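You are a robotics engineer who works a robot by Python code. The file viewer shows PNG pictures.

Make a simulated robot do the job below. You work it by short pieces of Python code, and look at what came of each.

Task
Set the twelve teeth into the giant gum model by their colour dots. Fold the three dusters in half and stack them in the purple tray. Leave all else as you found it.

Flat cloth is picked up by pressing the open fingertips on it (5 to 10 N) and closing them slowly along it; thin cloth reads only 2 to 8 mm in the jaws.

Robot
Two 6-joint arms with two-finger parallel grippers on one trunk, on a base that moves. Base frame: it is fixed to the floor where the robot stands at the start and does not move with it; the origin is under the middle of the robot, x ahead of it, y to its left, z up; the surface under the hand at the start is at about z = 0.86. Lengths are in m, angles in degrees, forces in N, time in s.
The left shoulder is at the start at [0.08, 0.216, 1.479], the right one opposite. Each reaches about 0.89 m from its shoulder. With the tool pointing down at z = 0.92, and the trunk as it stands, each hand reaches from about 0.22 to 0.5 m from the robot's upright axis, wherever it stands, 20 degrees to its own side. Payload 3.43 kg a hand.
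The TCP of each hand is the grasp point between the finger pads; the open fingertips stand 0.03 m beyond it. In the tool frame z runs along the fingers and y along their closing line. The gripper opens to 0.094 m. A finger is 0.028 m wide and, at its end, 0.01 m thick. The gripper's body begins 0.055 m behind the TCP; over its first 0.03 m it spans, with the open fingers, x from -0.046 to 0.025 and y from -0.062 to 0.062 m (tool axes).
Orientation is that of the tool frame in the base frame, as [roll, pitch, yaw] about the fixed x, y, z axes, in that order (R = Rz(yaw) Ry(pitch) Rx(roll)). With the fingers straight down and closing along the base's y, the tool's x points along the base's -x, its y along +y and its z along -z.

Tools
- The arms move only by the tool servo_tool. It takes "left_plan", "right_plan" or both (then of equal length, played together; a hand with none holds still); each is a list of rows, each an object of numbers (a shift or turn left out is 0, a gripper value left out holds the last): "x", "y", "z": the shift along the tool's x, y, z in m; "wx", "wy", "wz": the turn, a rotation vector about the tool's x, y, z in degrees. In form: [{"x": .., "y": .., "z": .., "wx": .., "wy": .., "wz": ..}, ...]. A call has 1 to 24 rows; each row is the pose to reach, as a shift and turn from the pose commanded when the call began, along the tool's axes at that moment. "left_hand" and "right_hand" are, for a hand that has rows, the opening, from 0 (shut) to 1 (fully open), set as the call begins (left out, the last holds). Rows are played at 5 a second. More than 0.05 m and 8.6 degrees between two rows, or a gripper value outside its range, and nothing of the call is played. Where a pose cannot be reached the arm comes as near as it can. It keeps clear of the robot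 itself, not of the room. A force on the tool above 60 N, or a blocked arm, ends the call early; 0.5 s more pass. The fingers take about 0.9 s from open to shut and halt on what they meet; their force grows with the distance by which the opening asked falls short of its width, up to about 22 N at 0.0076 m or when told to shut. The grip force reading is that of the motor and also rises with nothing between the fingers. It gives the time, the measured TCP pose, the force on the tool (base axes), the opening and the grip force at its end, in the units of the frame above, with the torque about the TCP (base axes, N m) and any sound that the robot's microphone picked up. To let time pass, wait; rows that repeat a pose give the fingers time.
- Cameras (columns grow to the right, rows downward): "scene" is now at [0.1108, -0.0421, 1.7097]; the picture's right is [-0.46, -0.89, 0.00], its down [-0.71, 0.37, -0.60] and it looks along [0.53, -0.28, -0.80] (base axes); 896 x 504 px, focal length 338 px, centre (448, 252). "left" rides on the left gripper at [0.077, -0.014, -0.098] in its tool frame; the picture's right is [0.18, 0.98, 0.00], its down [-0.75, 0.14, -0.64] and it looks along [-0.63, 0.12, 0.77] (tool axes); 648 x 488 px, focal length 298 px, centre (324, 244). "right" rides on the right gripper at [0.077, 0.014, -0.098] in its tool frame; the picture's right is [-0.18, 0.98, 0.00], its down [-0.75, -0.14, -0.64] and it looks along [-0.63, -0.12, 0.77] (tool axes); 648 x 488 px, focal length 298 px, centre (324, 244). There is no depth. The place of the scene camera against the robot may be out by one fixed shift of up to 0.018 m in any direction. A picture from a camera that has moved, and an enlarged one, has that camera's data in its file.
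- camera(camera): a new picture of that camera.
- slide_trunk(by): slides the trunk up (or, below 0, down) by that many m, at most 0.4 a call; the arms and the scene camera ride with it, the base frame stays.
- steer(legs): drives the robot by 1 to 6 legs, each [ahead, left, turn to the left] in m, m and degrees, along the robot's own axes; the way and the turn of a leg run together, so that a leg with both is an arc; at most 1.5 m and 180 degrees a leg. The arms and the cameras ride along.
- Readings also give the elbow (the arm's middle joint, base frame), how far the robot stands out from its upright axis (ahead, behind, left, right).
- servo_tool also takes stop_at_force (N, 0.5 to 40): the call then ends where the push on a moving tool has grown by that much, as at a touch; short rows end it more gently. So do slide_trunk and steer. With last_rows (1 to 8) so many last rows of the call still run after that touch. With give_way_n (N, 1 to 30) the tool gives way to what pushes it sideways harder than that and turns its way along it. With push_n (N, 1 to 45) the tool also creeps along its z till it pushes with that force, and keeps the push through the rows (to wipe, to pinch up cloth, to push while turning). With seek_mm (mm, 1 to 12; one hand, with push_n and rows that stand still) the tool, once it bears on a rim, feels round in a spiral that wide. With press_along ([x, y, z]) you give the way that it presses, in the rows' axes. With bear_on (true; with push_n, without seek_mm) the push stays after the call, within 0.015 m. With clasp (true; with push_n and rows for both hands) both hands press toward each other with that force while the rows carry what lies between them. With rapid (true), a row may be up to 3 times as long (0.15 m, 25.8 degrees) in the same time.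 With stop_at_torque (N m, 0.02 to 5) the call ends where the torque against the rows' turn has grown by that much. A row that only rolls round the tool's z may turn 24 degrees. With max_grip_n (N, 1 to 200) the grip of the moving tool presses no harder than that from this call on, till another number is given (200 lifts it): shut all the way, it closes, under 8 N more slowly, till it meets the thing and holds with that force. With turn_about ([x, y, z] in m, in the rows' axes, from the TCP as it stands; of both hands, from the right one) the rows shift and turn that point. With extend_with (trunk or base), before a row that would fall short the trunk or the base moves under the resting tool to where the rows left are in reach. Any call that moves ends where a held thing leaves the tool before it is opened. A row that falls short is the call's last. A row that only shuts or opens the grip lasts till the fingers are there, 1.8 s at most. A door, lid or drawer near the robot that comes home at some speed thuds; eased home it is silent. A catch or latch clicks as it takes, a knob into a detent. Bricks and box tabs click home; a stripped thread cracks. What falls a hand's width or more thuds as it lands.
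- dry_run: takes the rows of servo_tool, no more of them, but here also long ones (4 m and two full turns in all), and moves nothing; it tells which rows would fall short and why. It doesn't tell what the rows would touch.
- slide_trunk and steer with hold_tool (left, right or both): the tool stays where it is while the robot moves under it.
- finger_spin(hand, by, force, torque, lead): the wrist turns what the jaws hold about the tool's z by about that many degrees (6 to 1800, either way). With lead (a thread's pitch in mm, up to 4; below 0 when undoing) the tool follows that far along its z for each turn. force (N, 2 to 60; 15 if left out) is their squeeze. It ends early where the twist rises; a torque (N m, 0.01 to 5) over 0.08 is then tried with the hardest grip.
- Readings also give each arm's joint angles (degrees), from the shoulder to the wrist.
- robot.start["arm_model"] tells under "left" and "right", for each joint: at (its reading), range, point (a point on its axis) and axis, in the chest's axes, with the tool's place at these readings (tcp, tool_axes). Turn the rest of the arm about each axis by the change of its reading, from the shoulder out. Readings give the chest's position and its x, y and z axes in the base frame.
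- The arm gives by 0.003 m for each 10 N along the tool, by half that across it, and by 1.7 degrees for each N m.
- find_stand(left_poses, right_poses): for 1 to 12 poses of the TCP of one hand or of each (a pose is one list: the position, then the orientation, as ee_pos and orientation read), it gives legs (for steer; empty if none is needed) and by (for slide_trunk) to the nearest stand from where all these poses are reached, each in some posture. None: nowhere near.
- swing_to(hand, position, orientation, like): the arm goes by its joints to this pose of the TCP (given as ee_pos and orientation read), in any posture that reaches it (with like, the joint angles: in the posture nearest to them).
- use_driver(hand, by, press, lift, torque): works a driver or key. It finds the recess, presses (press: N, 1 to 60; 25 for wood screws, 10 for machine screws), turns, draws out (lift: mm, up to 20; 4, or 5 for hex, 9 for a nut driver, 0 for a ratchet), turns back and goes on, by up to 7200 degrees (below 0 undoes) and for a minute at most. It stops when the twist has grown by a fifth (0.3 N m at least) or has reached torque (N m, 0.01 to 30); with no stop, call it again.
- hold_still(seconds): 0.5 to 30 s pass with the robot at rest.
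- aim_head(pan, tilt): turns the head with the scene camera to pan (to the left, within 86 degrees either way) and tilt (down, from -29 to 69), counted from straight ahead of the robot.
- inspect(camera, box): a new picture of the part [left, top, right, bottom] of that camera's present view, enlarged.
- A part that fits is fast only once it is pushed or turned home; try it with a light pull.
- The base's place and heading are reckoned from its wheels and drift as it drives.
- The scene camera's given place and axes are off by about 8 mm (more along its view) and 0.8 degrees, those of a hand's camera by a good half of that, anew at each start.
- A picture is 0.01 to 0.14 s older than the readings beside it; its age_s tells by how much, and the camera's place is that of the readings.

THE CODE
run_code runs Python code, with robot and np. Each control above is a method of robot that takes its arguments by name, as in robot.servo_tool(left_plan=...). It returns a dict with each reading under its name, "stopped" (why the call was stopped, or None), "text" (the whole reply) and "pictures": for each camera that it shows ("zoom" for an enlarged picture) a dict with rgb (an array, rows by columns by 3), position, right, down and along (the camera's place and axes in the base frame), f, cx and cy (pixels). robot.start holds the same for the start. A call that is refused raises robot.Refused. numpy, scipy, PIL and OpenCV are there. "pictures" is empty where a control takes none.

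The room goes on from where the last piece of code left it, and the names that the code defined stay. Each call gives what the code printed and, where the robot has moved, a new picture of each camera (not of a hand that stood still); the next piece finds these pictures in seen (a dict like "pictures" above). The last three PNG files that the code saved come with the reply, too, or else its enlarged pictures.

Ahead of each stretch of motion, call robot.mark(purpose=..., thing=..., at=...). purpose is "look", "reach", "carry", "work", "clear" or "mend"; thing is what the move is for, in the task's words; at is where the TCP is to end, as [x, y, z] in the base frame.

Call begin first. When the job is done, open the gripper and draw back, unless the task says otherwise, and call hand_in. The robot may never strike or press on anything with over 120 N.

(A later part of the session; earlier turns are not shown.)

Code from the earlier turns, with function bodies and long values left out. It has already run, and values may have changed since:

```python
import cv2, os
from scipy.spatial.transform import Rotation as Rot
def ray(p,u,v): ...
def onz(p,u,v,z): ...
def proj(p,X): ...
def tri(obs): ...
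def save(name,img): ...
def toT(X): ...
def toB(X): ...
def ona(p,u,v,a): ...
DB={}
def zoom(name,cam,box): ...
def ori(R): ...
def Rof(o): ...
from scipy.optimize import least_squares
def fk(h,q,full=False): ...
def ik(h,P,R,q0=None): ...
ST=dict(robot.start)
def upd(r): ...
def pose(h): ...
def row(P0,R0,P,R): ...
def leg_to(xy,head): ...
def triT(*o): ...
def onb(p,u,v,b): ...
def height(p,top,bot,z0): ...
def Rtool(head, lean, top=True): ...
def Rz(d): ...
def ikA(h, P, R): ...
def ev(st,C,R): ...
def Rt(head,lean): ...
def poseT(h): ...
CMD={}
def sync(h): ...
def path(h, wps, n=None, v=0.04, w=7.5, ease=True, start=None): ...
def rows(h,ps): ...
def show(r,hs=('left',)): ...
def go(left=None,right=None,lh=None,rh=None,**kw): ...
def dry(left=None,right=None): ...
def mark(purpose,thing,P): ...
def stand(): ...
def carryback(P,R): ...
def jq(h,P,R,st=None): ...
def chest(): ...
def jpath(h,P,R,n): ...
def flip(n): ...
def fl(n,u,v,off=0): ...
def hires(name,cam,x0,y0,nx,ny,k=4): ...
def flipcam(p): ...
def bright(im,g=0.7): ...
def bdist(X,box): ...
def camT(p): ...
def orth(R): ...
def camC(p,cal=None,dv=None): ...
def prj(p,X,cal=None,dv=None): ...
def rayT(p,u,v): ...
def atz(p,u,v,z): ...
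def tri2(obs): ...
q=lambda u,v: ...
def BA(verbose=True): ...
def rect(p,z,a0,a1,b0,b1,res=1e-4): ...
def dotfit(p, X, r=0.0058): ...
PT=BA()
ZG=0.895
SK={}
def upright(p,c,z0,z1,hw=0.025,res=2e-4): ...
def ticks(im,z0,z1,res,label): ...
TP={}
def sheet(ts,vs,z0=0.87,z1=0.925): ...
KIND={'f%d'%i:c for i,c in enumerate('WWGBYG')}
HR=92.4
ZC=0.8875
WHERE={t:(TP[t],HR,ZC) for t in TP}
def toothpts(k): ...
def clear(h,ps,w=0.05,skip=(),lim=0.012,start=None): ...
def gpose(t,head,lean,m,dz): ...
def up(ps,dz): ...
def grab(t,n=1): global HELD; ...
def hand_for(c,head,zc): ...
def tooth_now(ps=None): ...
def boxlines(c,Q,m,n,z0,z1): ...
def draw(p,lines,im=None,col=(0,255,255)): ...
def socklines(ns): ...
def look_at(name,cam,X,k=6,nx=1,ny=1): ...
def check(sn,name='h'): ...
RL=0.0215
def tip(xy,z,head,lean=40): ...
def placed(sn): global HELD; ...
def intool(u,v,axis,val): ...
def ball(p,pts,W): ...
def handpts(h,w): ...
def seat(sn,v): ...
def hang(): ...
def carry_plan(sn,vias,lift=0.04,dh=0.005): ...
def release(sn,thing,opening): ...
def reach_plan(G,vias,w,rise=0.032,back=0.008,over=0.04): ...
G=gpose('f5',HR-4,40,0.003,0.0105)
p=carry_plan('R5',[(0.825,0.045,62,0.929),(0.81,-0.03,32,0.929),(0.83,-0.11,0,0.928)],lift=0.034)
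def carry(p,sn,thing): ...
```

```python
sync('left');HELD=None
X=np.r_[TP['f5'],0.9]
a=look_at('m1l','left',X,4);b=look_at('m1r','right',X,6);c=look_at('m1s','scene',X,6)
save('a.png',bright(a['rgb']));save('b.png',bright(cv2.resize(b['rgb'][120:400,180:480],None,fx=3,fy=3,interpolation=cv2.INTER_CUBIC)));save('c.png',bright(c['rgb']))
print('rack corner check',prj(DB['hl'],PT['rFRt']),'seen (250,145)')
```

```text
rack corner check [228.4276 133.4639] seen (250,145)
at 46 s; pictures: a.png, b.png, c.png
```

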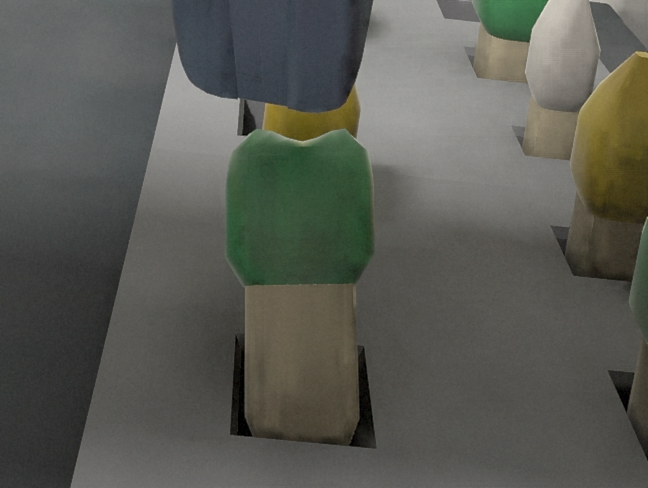

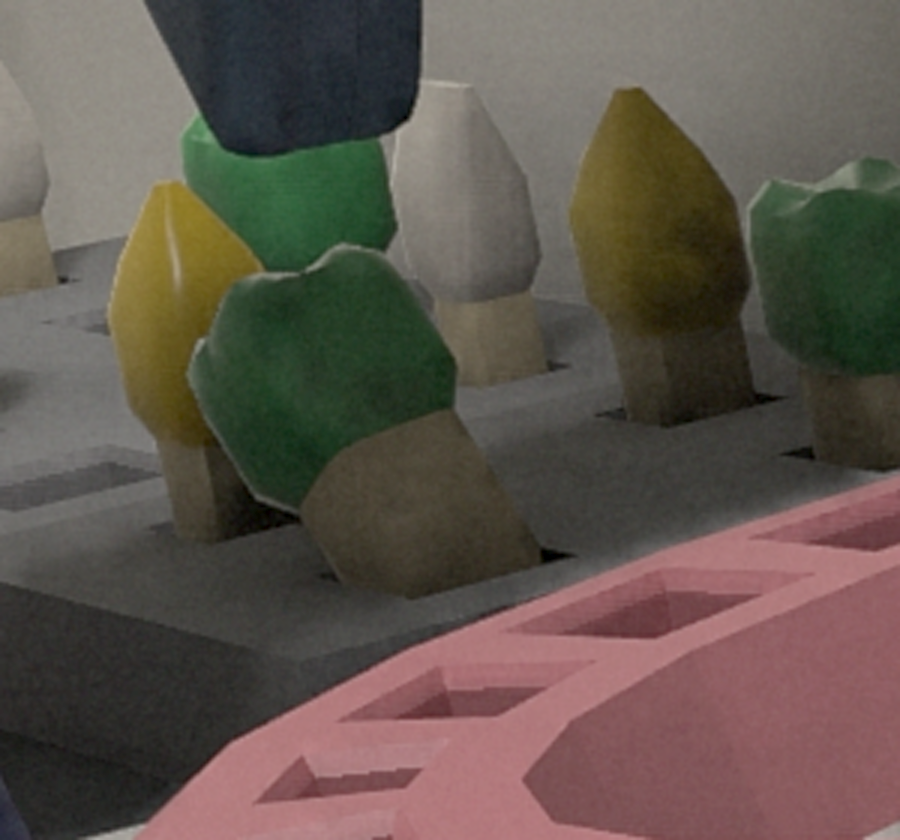

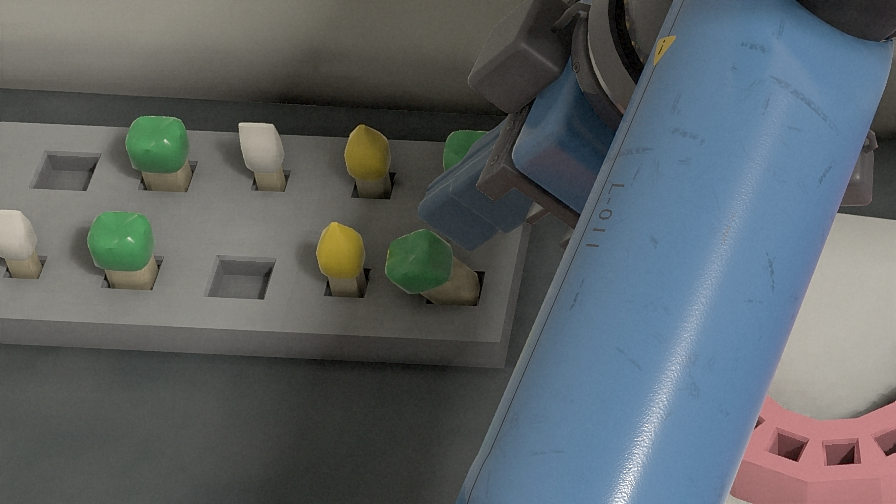

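```python
from scipy.spatial import ConvexHull
def ring(m,n,z,e=4,k=32):
    t=np.linspace(0,2*np.pi,k,endpoint=False);c,s=np.cos(t),np.sin(t)
    return np.stack([m/2*np.sign(c)*np.abs(c)**(2/e),n/2*np.sign(s)*np.abs(s)**(2/e),np.full(k,z)],1)
def model(k):
    if k in'BG':
        m,n=(.029,.025) if k=='B' else(.0245,.021);rm,rn=(.0215,.018) if k=='B' else(.0175,.0145)
        cr=np.vstack([ring(m*.83,n*.83,.001),ring(m,n,.0045),ring(m,n,.0155),ring(m*.8,n*.8,.0205)])
    elif k=='Y':
        rm,rn=.0125,.0115;cr=np.vstack([ring(.015,.014,.001),ring(.018,.017,.0045),ring(.018,.017,.014),ring(.012,.011,.022),ring(.0025,.0025,.029)])
    else:
        rm,rn=.0105,.0085;cr=np.vstack([ring(.0135,.0105,.001),ring(.0165,.013,.0045),ring(.0165,.013,.013),ring(.0165,.002,.027)])
    ro=np.vstack([ring(rm,rn,.001,10),ring(rm,rn,-.0175,10),ring(rm-.004,rn-.004,-.021,10)])
    return cr,ro
def outline(p,X):
    uv=prj(p,X);return uv[ConvexHull(uv).vertices]
def overlay(p,k,c,Q,im=None):
    im=np.ascontiguousarray(bright(p['rgb'])) if im is None else im
    for M in model(k):cv2.polylines(im,[np.round((outline(p,M@Q.T+c)-.5)*16).astype(np.int32)],True,(0,255,255),1,cv2.LINE_AA,4)
    return im
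def fitpose(k,c,Q,pts):
    cr,ro=model(k)
    def f(x):
        Qx=Rot.from_rotvec(x[3:]).as_matrix()@Q;r=[]
        for v,part,P in pts:
            H=ConvexHull(prj(DB[v],(cr if part=='c' else ro)@Qx.T+c+x[:3])).equations
            sc_=np.linalg.norm(camC(DB[v])[0]-c)/DB[v]['f']*1000
            r+=list((np.array(P)@H[:,:2].T+H[:,2]).max(1)*sc_)
        return np.r_[r,x[3:]*1.0]
    s=least_squares(f,np.zeros(6),x_scale=[1e-3]*3+[.05]*3,diff_step=None,loss='soft_l1',f_scale=.5)
    print('rms mm',np.sqrt(np.mean(s.fun[:-3]**2)));return c+s.x[:3],Rot.from_rotvec(s.x[3:]).as_matrix()@Q
z3=lambda L:[(u/3+180,v/3+120) for u,v in L]
pts=[('m1l','c',[(226,200),(226,250),(235,150),(365,150),(374,200),(374,250),(258,129),(345,129),(243,284),(358,283)]),('m1l','r',[(245,310),(246,410),(356,310),(358,410)]),
('m1r','c',z3([(190,375),(215,430),(255,495),(237,282),(380,255),(425,315),(456,370)])),('m1r','r',z3([(310,530),(335,570),(470,435),(530,535)])),
('m1s','c',[(386,260),(393,242),(422,229),(391,280),(412,293),(440,238)]),('m1s','r',[(460,259),(474,270),(428,298),(481,290)])]
Q0=Rot.from_euler('x',-35,degrees=True).as_matrix()@Rz(HR)
cF,QF=fitpose('G',np.array([0.862,0.09,0.893]),Q0,pts)
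print(cF,'axis',QF[:,2],'tilt',np.degrees(np.arccos(QF[2,2])),'n',QF[:,1],'crown centre',cF+QF[:,2]*.01)
ims=[]
for v in['m1l','m1r','m1s']:
    im=overlay(DB[v],'G',cF,QF)
    for t in['f4','b4','b5','b3','f2','b2']:im=overlay(DB[v],KIND[t],np.r_[TP[t],ZC],Rz(HR),im)
    ims.append(im)
save('a.png',np.hstack(ims[:2]));save('b.png',ims[2])
```

```text
rms mm 0.6783698575518997
[0.8597 0.0867 0.8888] axis [-0.1242  0.5595  0.8195] tilt 34.96995546929818 n [-0.9915 -0.1025 -0.0802] crown centre [0.8585 0.0923 0.897 ]
at 46 s; pictures: a.png, b.png
```

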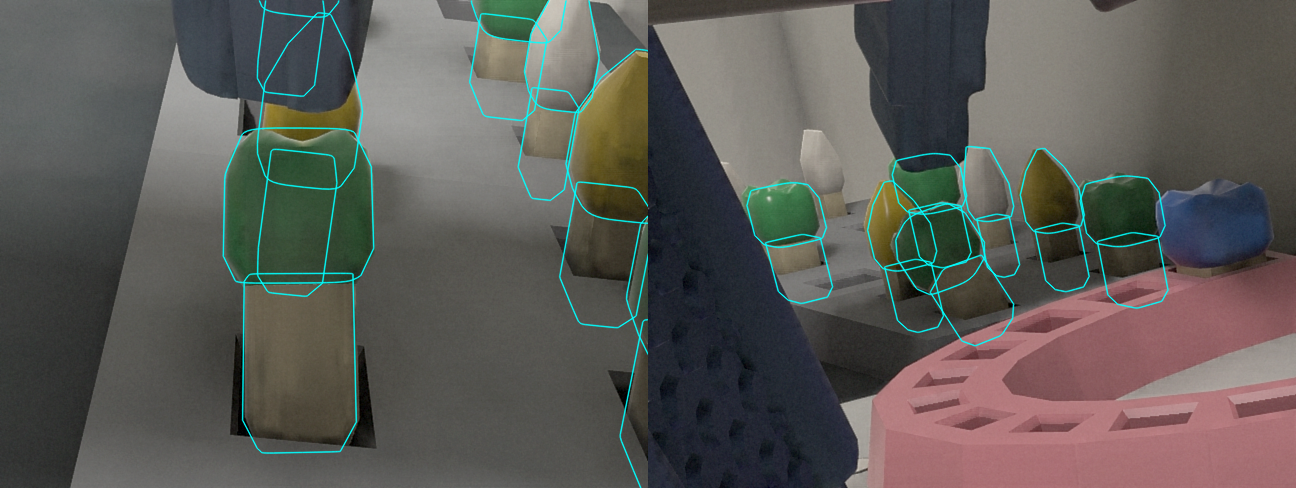

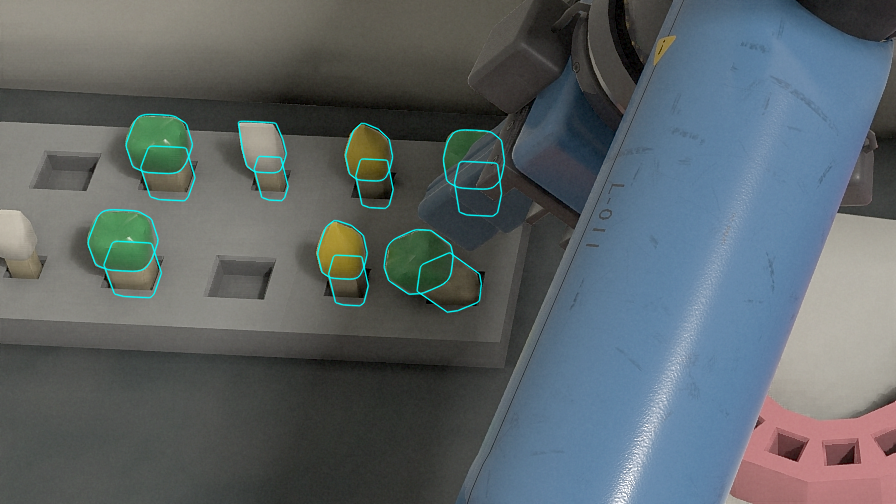

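```python
WHERE.pop('f5')
tp=cF+QF@[0.007,0,0.008];print(tp)
G=tip(tp[:2],tp[2],94,7)
wp=[tip([0.855,0.115],0.934,86,37),tip([0.857,0.122],0.932,90,24),tip([0.858,0.104],0.928,94,9),up(G,0.015)]
p=path('left',wp)+[G];print(len(p));clear('left',p,0.036,lim=0.02);dry(p)
```

```text
[0.8584 0.0969 0.8914]
8
clear {'finger/rack': np.float64(9.7), 'finger/f4': np.float64(6.9), 'finger/b4': np.float64(18.0), 'finger/b5': np.float64(14.1), 'wrist/shelf': np.float64(13.2), 'forearm/shelf': np.float64(11.2)} J4min 80.0 J6min -118.0
left hand would fall short: row 4, 5, 6, 7 (row 4: joint 5 at its end (1 is at the shoulder); short by 0.001 m and 5.0 degrees; another posture of the arm reaches the last pose; with extend_with the robot looks for a place from which the rows are in reach)
at 46 s; pictures: scene
```

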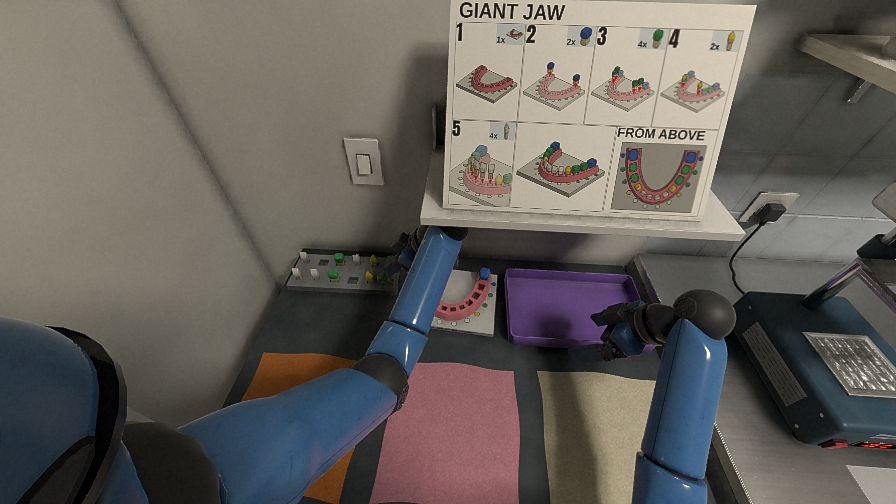

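```python
def tipr(xy,z,head,lean,roll):
    R=Rot.from_euler('y',-roll,degrees=True).as_matrix()@Rt(head,lean);return np.array([xy[0],xy[1],z])-0.03*R[:,2],R
G=tipr(tp[:2],tp[2],94,8,1)
wp=[tipr([0.856,0.115],0.932,86,37,0),tipr([0.858,0.124],0.929,90,24,5),tipr([0.858,0.106],0.918,94,11,5),tipr(tp[:2],tp[2]+0.012,94,8,3)]
p=path('left',wp)+[G];print(len(p));clear('left',p,0.036,lim=0.02)
t=robot.dry_run(left_plan=rows('left',p))['text'];print(t)
if 'every row' in t:
    mark('mend','green tooth that slipped',G[0]);go(p,lh=0.39)
    a=look_at('m2l','left',cF,4);b=look_at('m2s','scene',cF,6)
    save('a.png',np.hstack([bright(a['rgb']),overlay(a,'G',cF,QF)]));save('b.png',overlay(b,'G',cF,QF))
```

```text
8
clear {'finger/rack': np.float64(9.0), 'finger/f4': np.float64(6.2), 'finger/b4': np.float64(18.6), 'finger/b5': np.float64(14.6), 'wrist/shelf': np.float64(15.8), 'forearm/shelf': np.float64(13.8)} J4min 81.0 J6min -114.0
every row is in reach
t 47.9 stopped None
left T [0.8585 0.0933 0.9207] err [ 0.3  0.5 -0.4] [ 0.07  0.01 -0.04] F [-1.   0.9  1.3] w 0.0371 gf 0.2 q [14.0, 31.9, 0.0, 81.4, -8.7, -112.8, 91.5]
["left joints allow a turn about the tool's z of: [260.0, -80.0]"]
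at 48 s; pictures: scene, left, a.png, b.png
```

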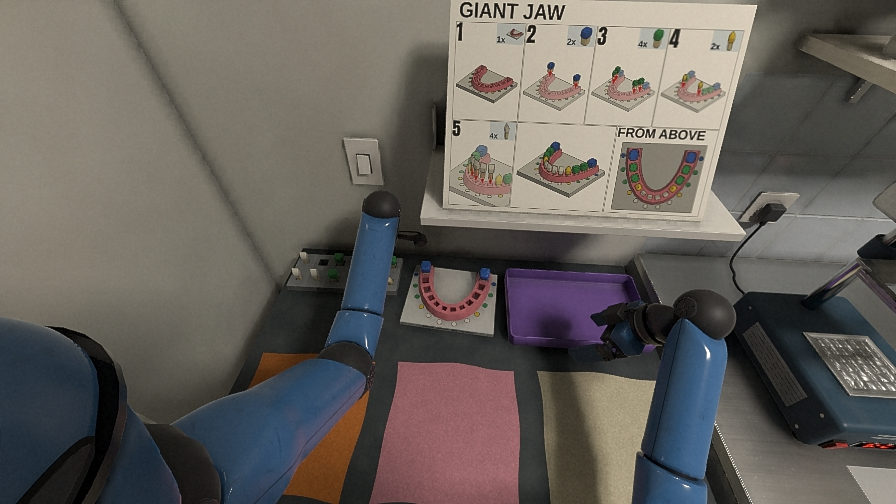

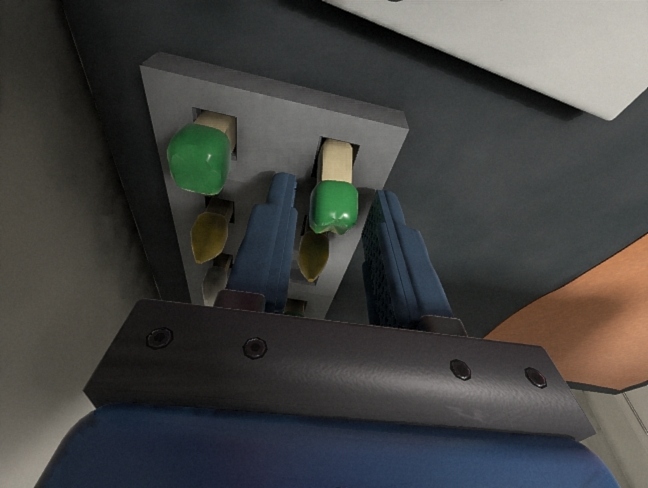

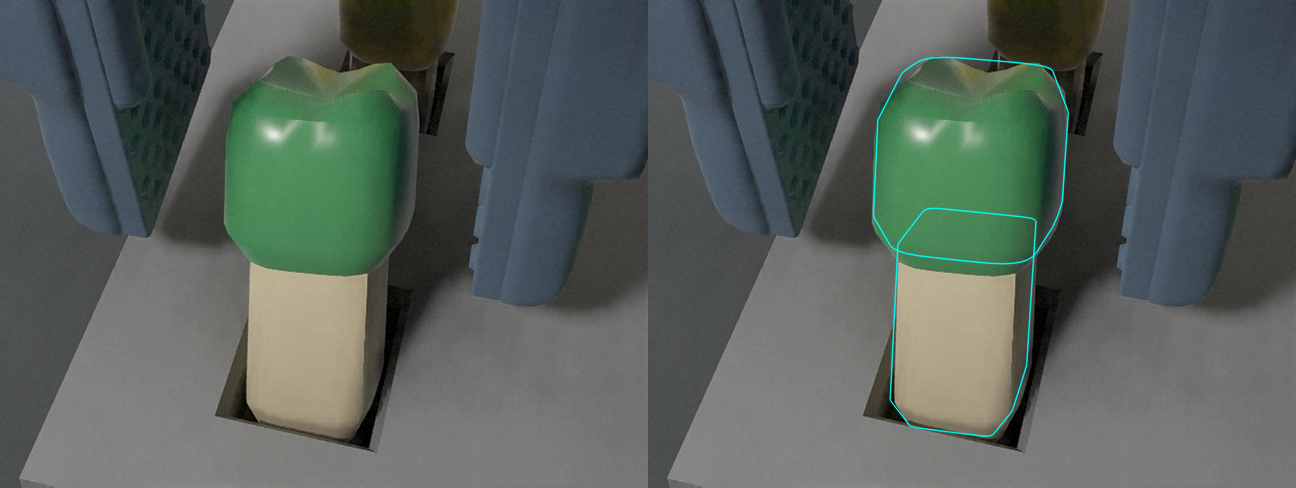

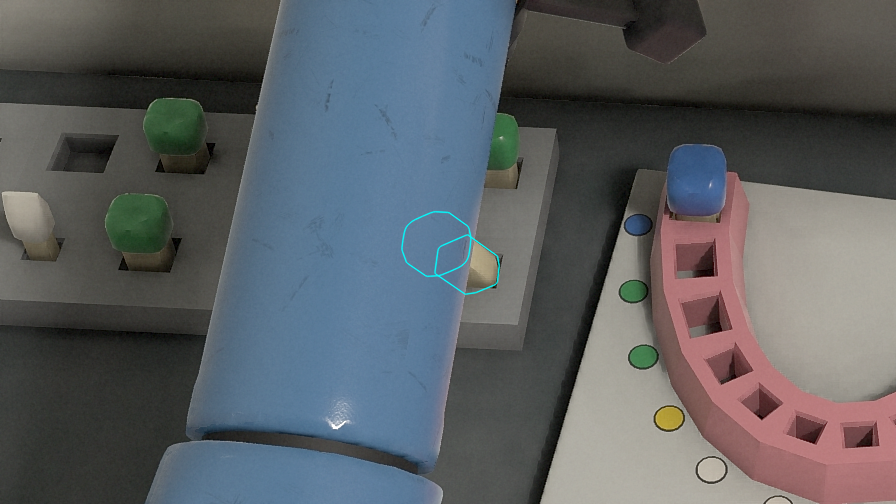

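```python
go([CMD['left']],lh=0.0)
def sethold(t,c,Q):
    global HELD
    P,R=poseT('left');p=R.T@(c+Q[:,2]*.01-P);p[1]=0;u=R.T@Q[:,2];u[1]=0;u/=np.linalg.norm(u);y=np.array([0,1.,0]);x=np.cross(y,u)
    if x[2]<0:x,y=-x,-y
    HELD=dict(t=t,p=p-u*.01,R=np.stack([x,y,u],1));print('held',HELD['p'],'lean',np.degrees(np.arccos(-u[2])))
sethold('f5',cF,QF)
a=look_at('m3l','left',cF,4);save('a.png',np.hstack([bright(a['rgb']),overlay(a,'G',*tooth_now())]))
s=SK['R5'];ZH=ZG+RL+0.005
w0=tipr(tp[:2],tp[2]+0.016,94,9,4)
wp=[w0,tipr([0.845,0.096],tp[2]+0.028,88,20,6),hand_for([0.81,0.06],58,0.927),hand_for([0.81,-0.03],30,0.929),hand_for([0.83,-0.11],0,0.928),hand_for(s['c'],s['h'],ZH+0.005)]
p=path('left',[w0],n=2,ease=False)+path('left',wp[1:],start=w0)+[hand_for(s['c'],s['h'],ZH)];print(len(p));clear('left',p[2:],0.02,lim=0.016,start=p[1]);dry(p)
```

```text
t 48.6 stopped None
left T [0.859  0.0932 0.9203] err [ 0.8  0.4 -0.8] [ 0.08 -0.09 -0.05] F [-0.7  1.1  0.7] w 0.0197 gf 21.9 q [14.0, 31.9, 0.0, 81.4, -8.7, -112.7, 91.5]
["left joints allow a turn about the tool's z of: [260.0, -80.0]"]
held [0.0109 0.     0.0303] lean 42.62199619036619
21
clear {'finger/f3': np.float64(14.9), 'finger/f4': np.float64(5.7), 'wrist/shelf': np.float64(11.0), 'forearm/shelf': np.float64(9.0), 'held/rack': np.float64(2.8), 'held/gum': np.float64(5.0), 'held/f3': np.float64(8.0), 'held/f4': np.float64(13.0)} J4min 87.0 J6min -114.0
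every row is in reach
at 49 s; pictures: scene, left, a.png
```

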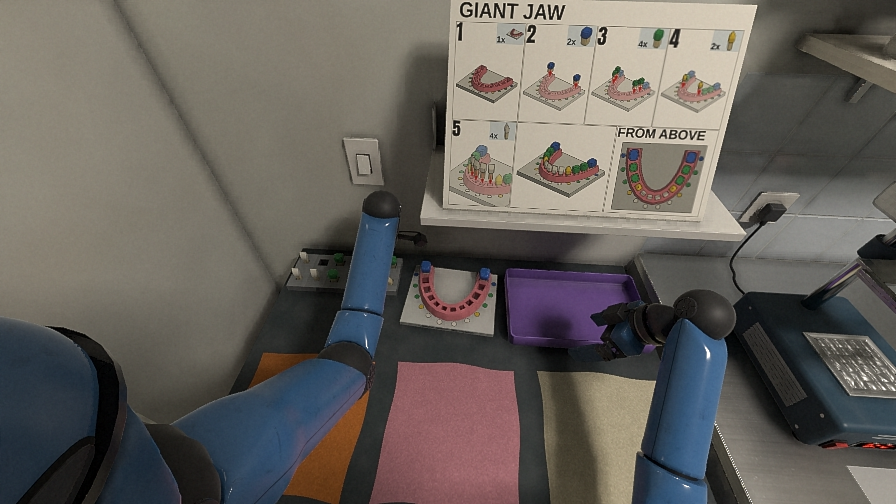

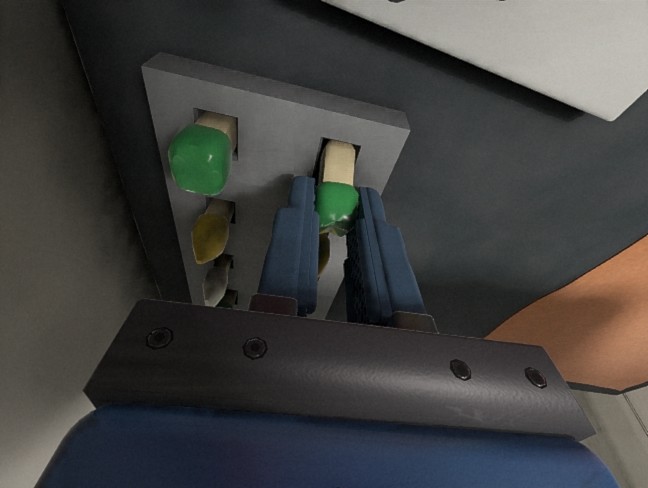

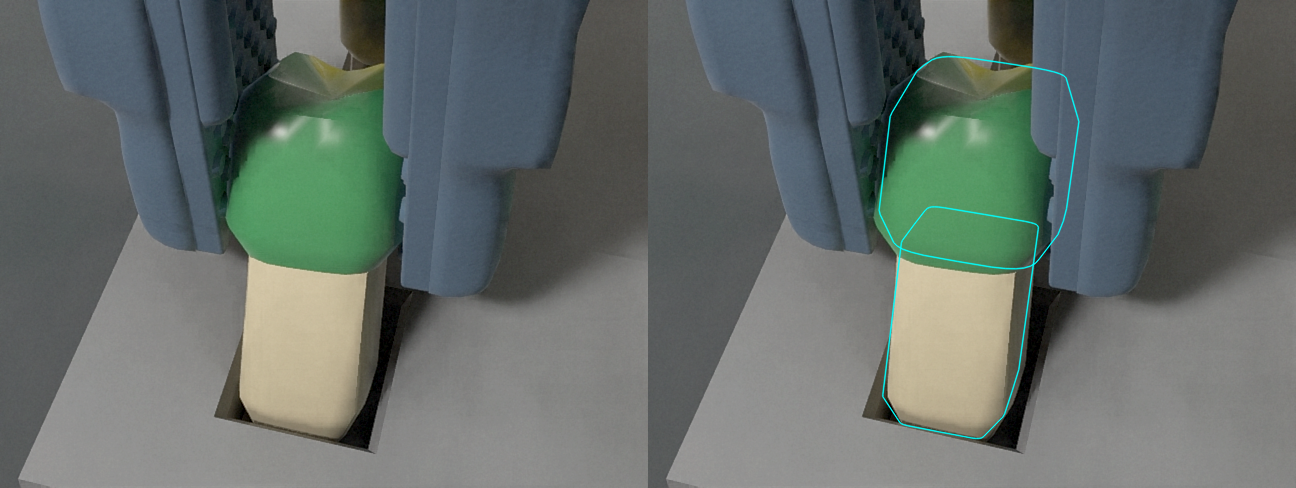

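```python
wp=[w0,tipr([0.838,0.100],tp[2]+0.028,86,20,8),hand_for([0.795,0.07],55,0.925),hand_for([0.805,-0.03],28,0.929),hand_for([0.83,-0.11],0,0.928),hand_for(s['c'],s['h'],ZH+0.005)]
p=path('left',[w0],n=2,ease=False)+path('left',wp[1:],start=w0)+[hand_for(s['c'],s['h'],ZH+0.001)];print(len(p));clear('left',p[2:],0.02,lim=0.02,start=p[1])
def check(sn,name='h'):
    c,Q=tooth_now();k=KIND[HELD['t']];X=(c+np.r_[SK[sn]['c'],ZG])/2
    a=look_at(name+'l','left',X,4);b=look_at(name+'r','right',X,6)
    for p,f in((a,'a.png'),(b,'b.png')):
        im=draw(p,socklines([sn]),overlay(p,k,c,Q),(255,255,0));save(f,np.hstack([bright(p['rgb']),im]))
    print('tooth at',c,'socket',SK[sn]['c'],'root over gum mm',round((c[2]-RL-ZG)*1000,1))
def carry(p,sn,thing):
    mark('carry',thing,hand_for(SK[sn]['c'],SK[sn]['h'],0.8955)[0]);r=go(p)
    if r['stopped']:sync('left')
    else:check(sn)
t=robot.dry_run(left_plan=rows('left',p))['text'];print(t)
if 'every row' in t:carry(p,'R5','green tooth')
```

```text
21
clear {'finger/f3': np.float64(15.5), 'finger/f4': np.float64(4.6), 'wrist/shelf': np.float64(15.2), 'forearm/shelf': np.float64(13.2), 'held/rack': np.float64(2.7), 'held/gum': np.float64(6.0), 'held/f3': np.float64(8.0), 'held/f4': np.float64(11.8)} J4min 87.0 J6min -113.0
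every row is in reach
t 53.1 stopped None
left T [ 0.8455 -0.1524  0.9516] err [ 0.4 -0.4 -0.5] [0.11 0.09 0.2 ] F [-0.8  0.4  0.4] w 0.0197 gf 22.0 q [-10.6, 15.4, 0.0, 103.7, -5.9, -77.1, 7.5]
["left joints allow a turn about the tool's z of: [180.0, -160.0]"]
tooth at [ 0.8574 -0.156   0.9219] socket [ 0.857  -0.1557] root over gum mm 5.4
at 53 s; pictures: scene, left, a.png, b.png
```

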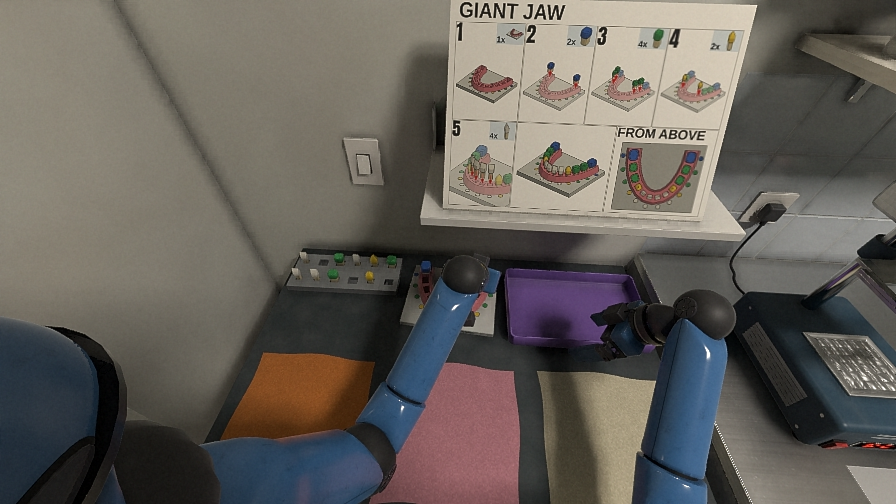

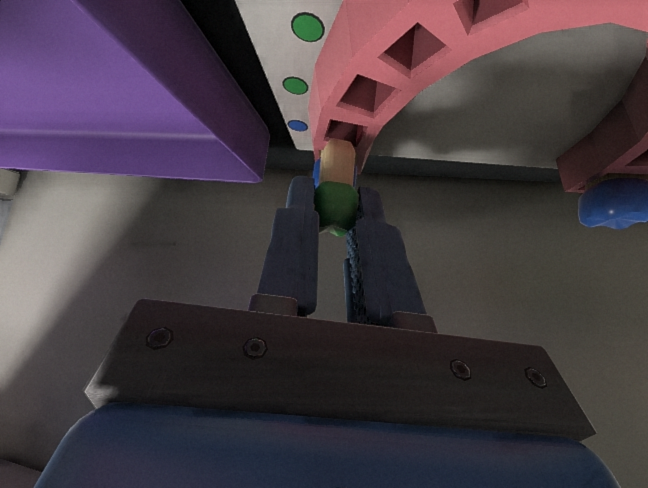

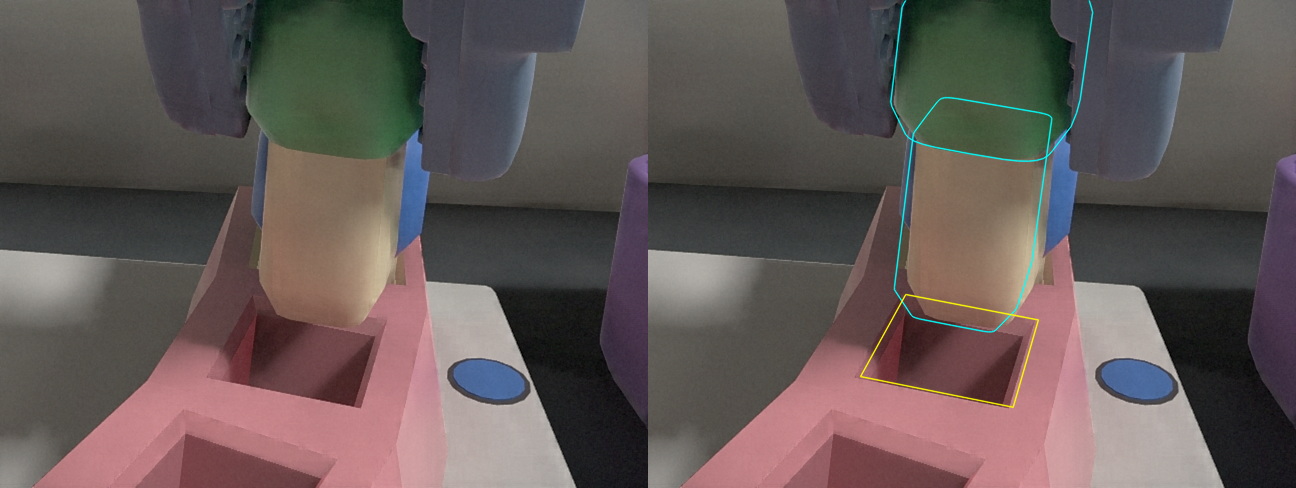

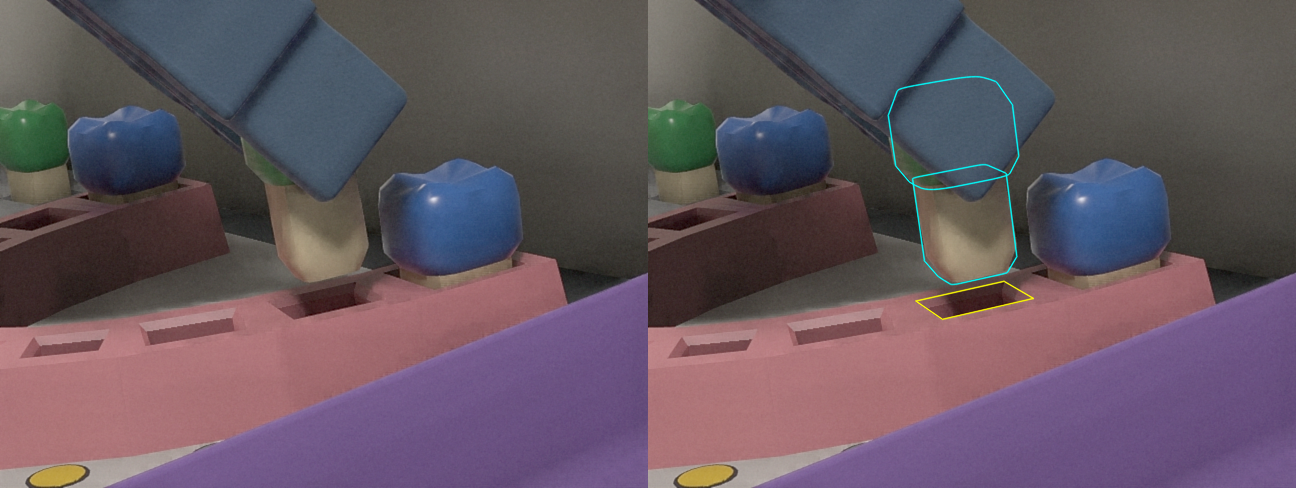

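```python
def refit(pts):
    c,Q=tooth_now();c2,Q2=fitpose(KIND[HELD['t']],c,Q,pts);P,R=poseT('left')
    print('shift mm',np.round(Q.T@(c2-c)*1000,1),'turn',np.round(np.degrees(Rot.from_matrix(Q.T@Q2).as_rotvec()),1))
    HELD['p']=R.T@(c2-P);HELD['R']=R.T@Q2
    save('a.png',np.hstack([overlay(DB[v],KIND[HELD['t']],c2,Q2) for v in('hl','hr')]))
refit([('hl','r',[(267,150),(264,210),(261,275),(276,310),(315,318),(358,326),(404,160),(398,215),(391,272)]),('hl','c',[(250,20),(246,100),(320,154),(380,159)]),
('hr','r',[(269,190),(278,255),(305,281),(345,273),(361,185),(368,245)]),('hr','c',[(243,150),(262,180)])])
```

```text
rms mm 0.2537438924434053
shift mm [-0.2 -0.5  0.7] turn [-2.5 -1.9 -0. ]
at 53 s; pictures: a.png
```

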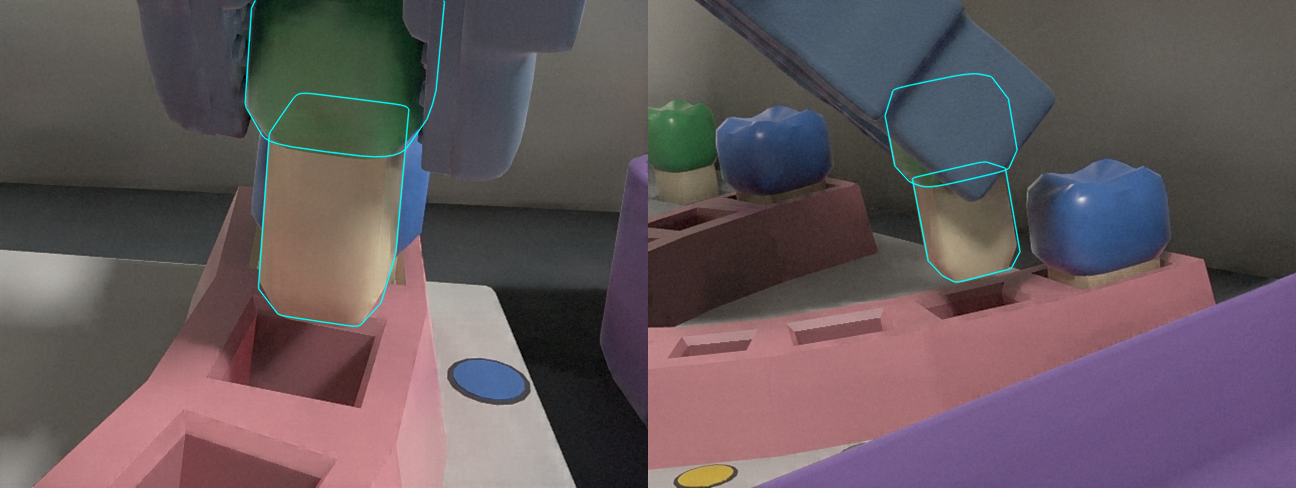

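```python
def fing_gap(ps,w,t):
    # least distance of the finger samples to tooth t's crown hull (mm, <0 inside)
    c,h,z=WHERE[t];H=ConvexHull(model(KIND[t])[0]@Rz(h).T+[c[0],c[1],z]).equations
    X=handpts('left',w)['finger'][:,:3]@ps[1].T+ps[0];return round(float((X@H[:,:3].T+H[:,3]).max(1).min()*1000),1)
def insert_plan(sn,head=None,zmin=0.8945,gap=0.001):
    s=SK[sn];h=s['h'] if head is None else head;w=ST['left_gripper_width']+0.001
    T=hand_for(s['c'],h,zmin);low=(handpts('left',w)['finger'][:,:3]@T[1].T+T[0])[:,2].min()
    z=zmin+max(0,ZG+gap-low)
    near=[t for t,(c,_,_) in WHERE.items() if t!=HELD['t'] and np.linalg.norm(c-s['c'])<0.05]
    while min([fing_gap(hand_for(s['c'],h,z),w,t) for t in near]+[9])<0.6 and z<0.915:z+=0.0005
    T=hand_for(s['c'],h,z);print('ends',round((z-0.8952)*1000,1),'mm over the floor',{t:fing_gap(T,w,t) for t in near})
    A=hand_for(s['c'],h,ZG+RL+0.0015);n=int(np.ceil((ZG+RL+0.0015-z)/0.005))
    return [A]+path('left',[T],n=n,ease=False,start=A)
def insert(sn,**k):
    r=go(insert_plan(sn,**k),stop_at_force=9);print('tooth',tooth_now()[0]);return r
insert('R5');check('R5')
```

```text
ends 4.2 mm over the floor {'f3': 2.2}
t 54.6 stopped None
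left T [ 0.8464 -0.1531  0.928 ] err [ 0.5  0.  -0.7] [-0.1 -0.2  0.2] F [ 0.7 -0.2  0.5] w 0.0197 gf 21.7 q [-11.5, 15.2, 0.0, 100.2, -8.2, -75.2, 7.5]
["left joints allow a turn about the tool's z of: [180.0, -160.0]"]
tooth [ 0.8576 -0.1558  0.8988]
tooth at [ 0.8576 -0.1558  0.8988] socket [ 0.857  -0.1557] root over gum mm -17.7
at 55 s; pictures: scene, left, a.png, b.png
```

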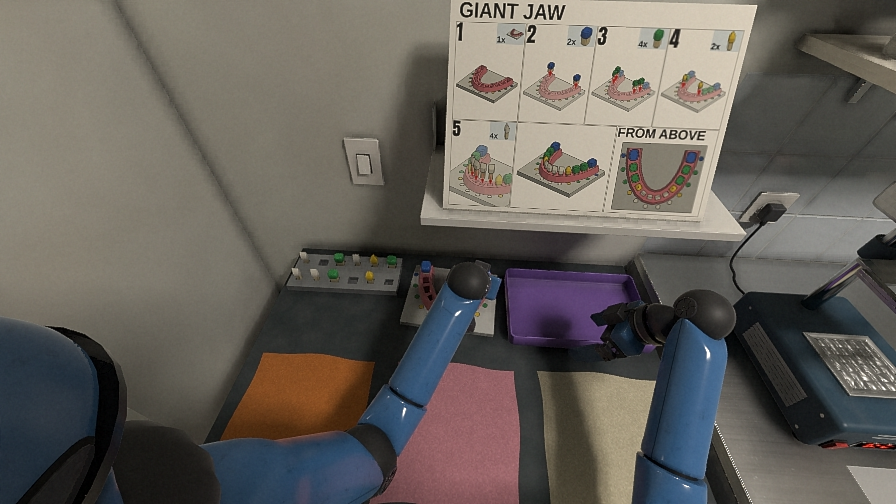

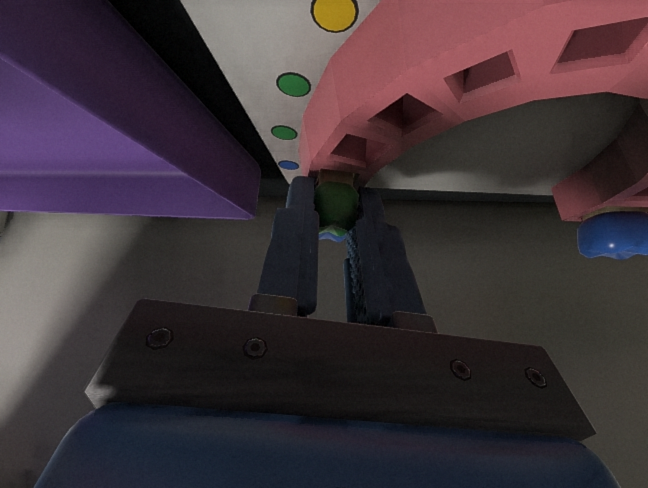

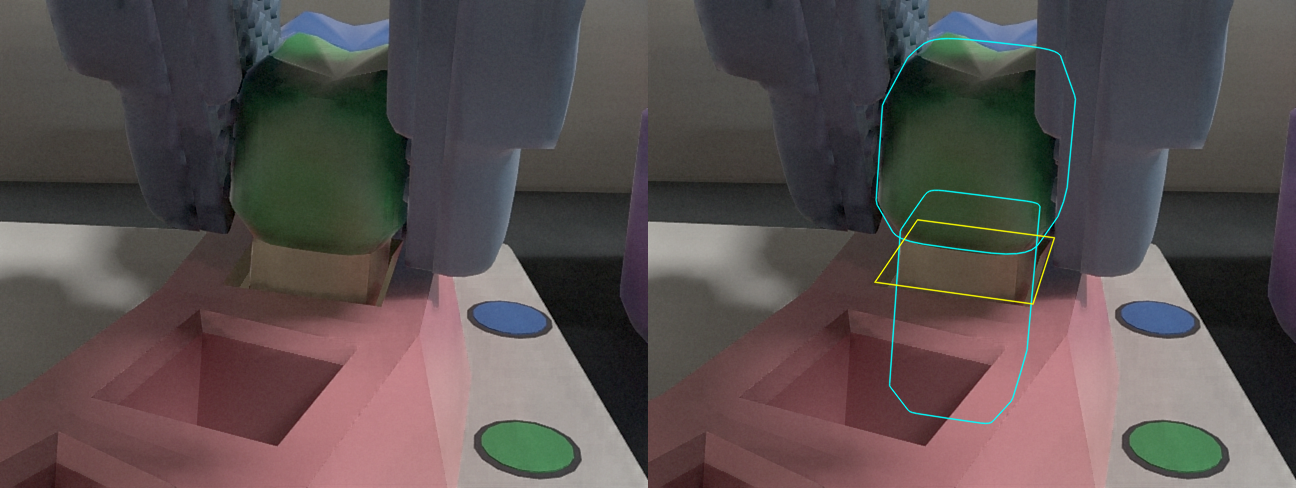

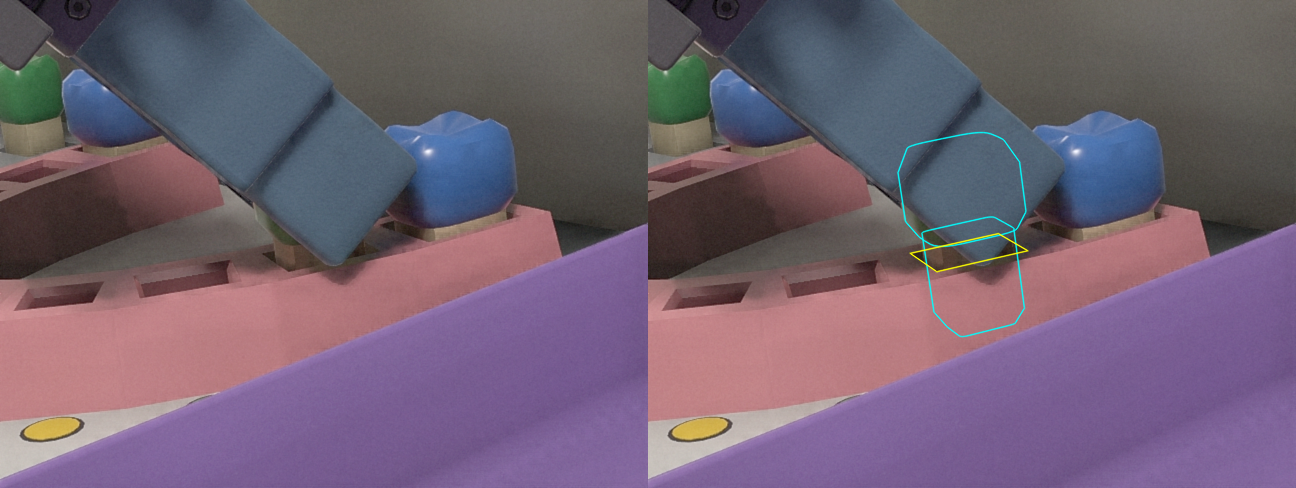

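```python
def release(sn,thing,opening,stopped=False):
    if stopped:sync('left')
    mark('clear',thing,CMD['left'][0]+[0,0,0.03]);go([CMD['left']],lh=opening)
    if stopped:sync('left')
    placed(sn)
release('R5','green tooth',0.38)
def seatview(sn):
    s=SK[sn];X=np.r_[s['c'],0.905];k=KIND[s['t']];ims=[]
    for cam,z in(('left',4),('right',6)):ims.append(overlay(look_at('sv'+cam,cam,X,z),k,np.r_[s['c'],0.8953],Rz(s['h'])))
    save('c.png',np.hstack(ims))
seatview('R5')
G=gpose('b5',HR-4,40,0.007,0.008)
p=reach_plan(G,[(0.855,-0.08,0.94,15),(0.875,0.02,0.94,52)],0.036,over=0.04);dry(p)
```

```text
t 55.4 stopped None
left T [ 0.8468 -0.1534  0.9276] err [ 0.9 -0.3 -1.1] [-0.1 -0.2  0.1] F [ 0.6 -0.4  0.8] w 0.0357 gf 0.1 q [-11.4, 15.3, 0.0, 100.1, -8.2, -75.1, 7.5]
["left joints allow a turn about the tool's z of: [180.0, -160.0]"]
18
clear {'finger/rack': np.float64(6.5), 'finger/gum': np.float64(5.9), 'finger/f3': np.float64(5.9), 'finger/b1': np.float64(13.8), 'finger/b5': np.float64(6.7), 'finger/f5': np.float64(5.3), 'body/wall': np.float64(9.6)} J4min 49.0 J6min -106.0
every row is in reach
at 55 s; pictures: scene, left, c.png
```

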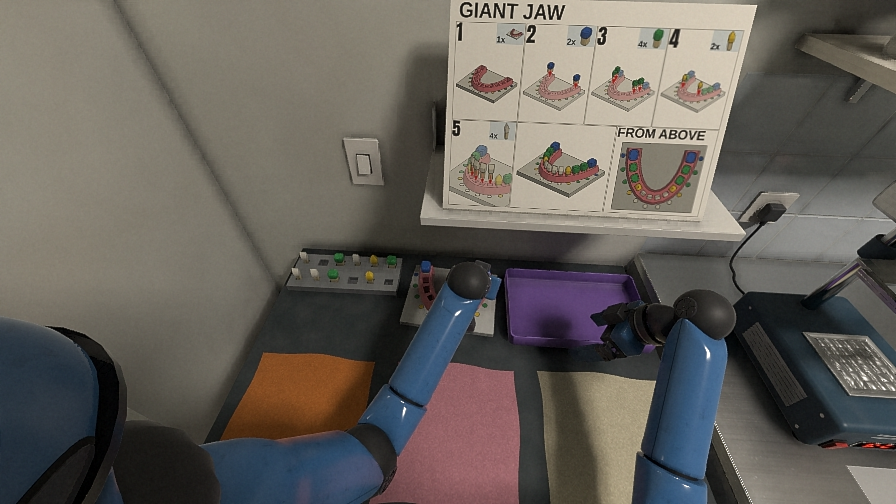

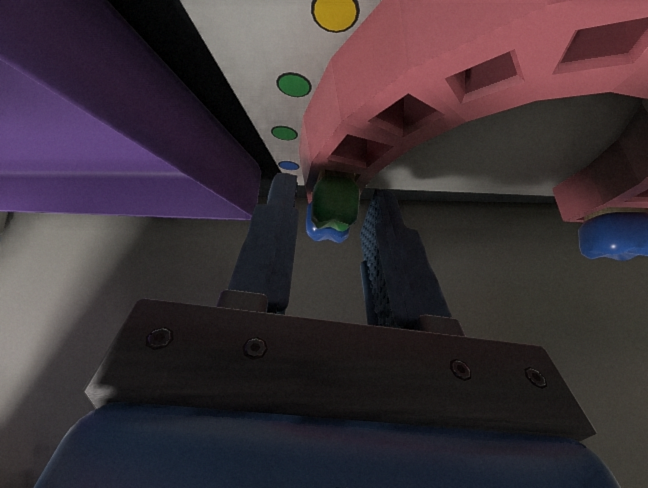

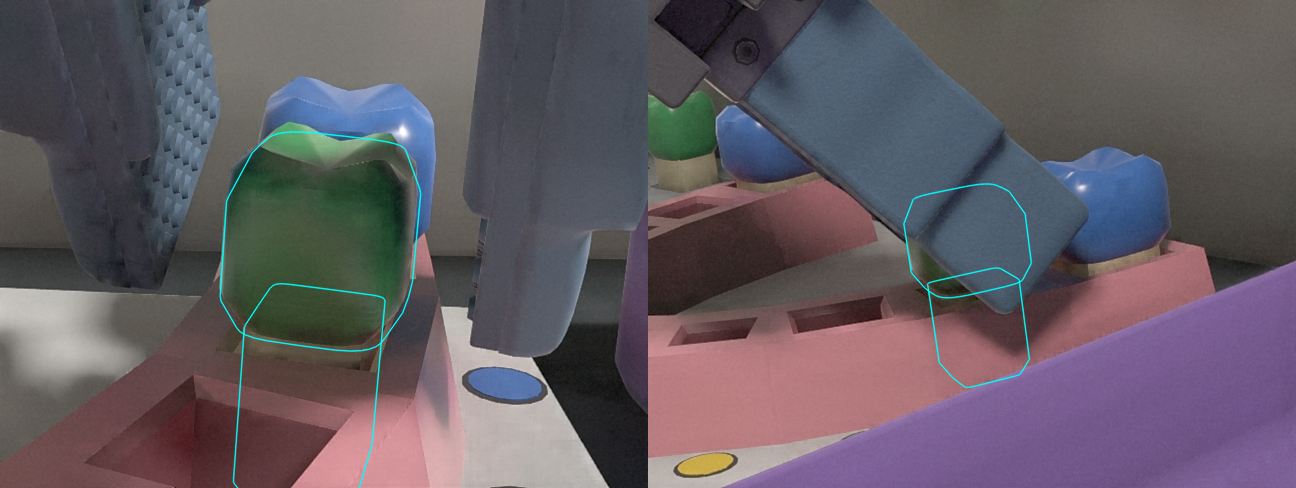

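```python
mark('reach','green tooth',G[0]);r=go(p)
if not r['stopped']:
    grab('b5')
    a=look_at('g','left',tooth_now()[0],4);save('a.png',overlay(a,'G',*tooth_now()))
    p=carry_plan('L5',[(0.885,0.06,66,0.927),(0.855,0.015,32,0.927)],lift=0.034);dry(p)
```

```text
t 59.6 stopped None
left T [0.9174 0.0689 0.9174] err [ 0.  -0.3 -1.1] [-0.  0.  0.] F [0.1 1.2 0.6] w 0.0357 gf 0.0 q [1.9, 44.9, 0.0, 49.1, -39.9, -100.4, 96.2]
["left joints allow a turn about the tool's z of: [260.0, -70.0]"]
t 60.3 stopped None
left T [0.9176 0.0689 0.9179] err [ 0.2 -0.3 -0.6] [0.   0.08 0.06] F [-0.1  0.9  0.3] w 0.0201 gf 21.8 q [1.9, 45.0, 0.0, 49.0, -39.9, -100.4, 96.2]
["left joints allow a turn about the tool's z of: [260.0, -70.0]"]
held [0.0099 0.     0.0314] side offset mm 0.2
15
clear {'finger/b1': np.float64(15.4), 'body/wall': np.float64(10.2), 'held/rack': np.float64(10.2), 'held/gum': np.float64(5.0), 'held/b1': np.float64(7.9)} J4min 54.0 J6min -105.0
every row is in reach
at 60 s; pictures: scene, left, a.png
```

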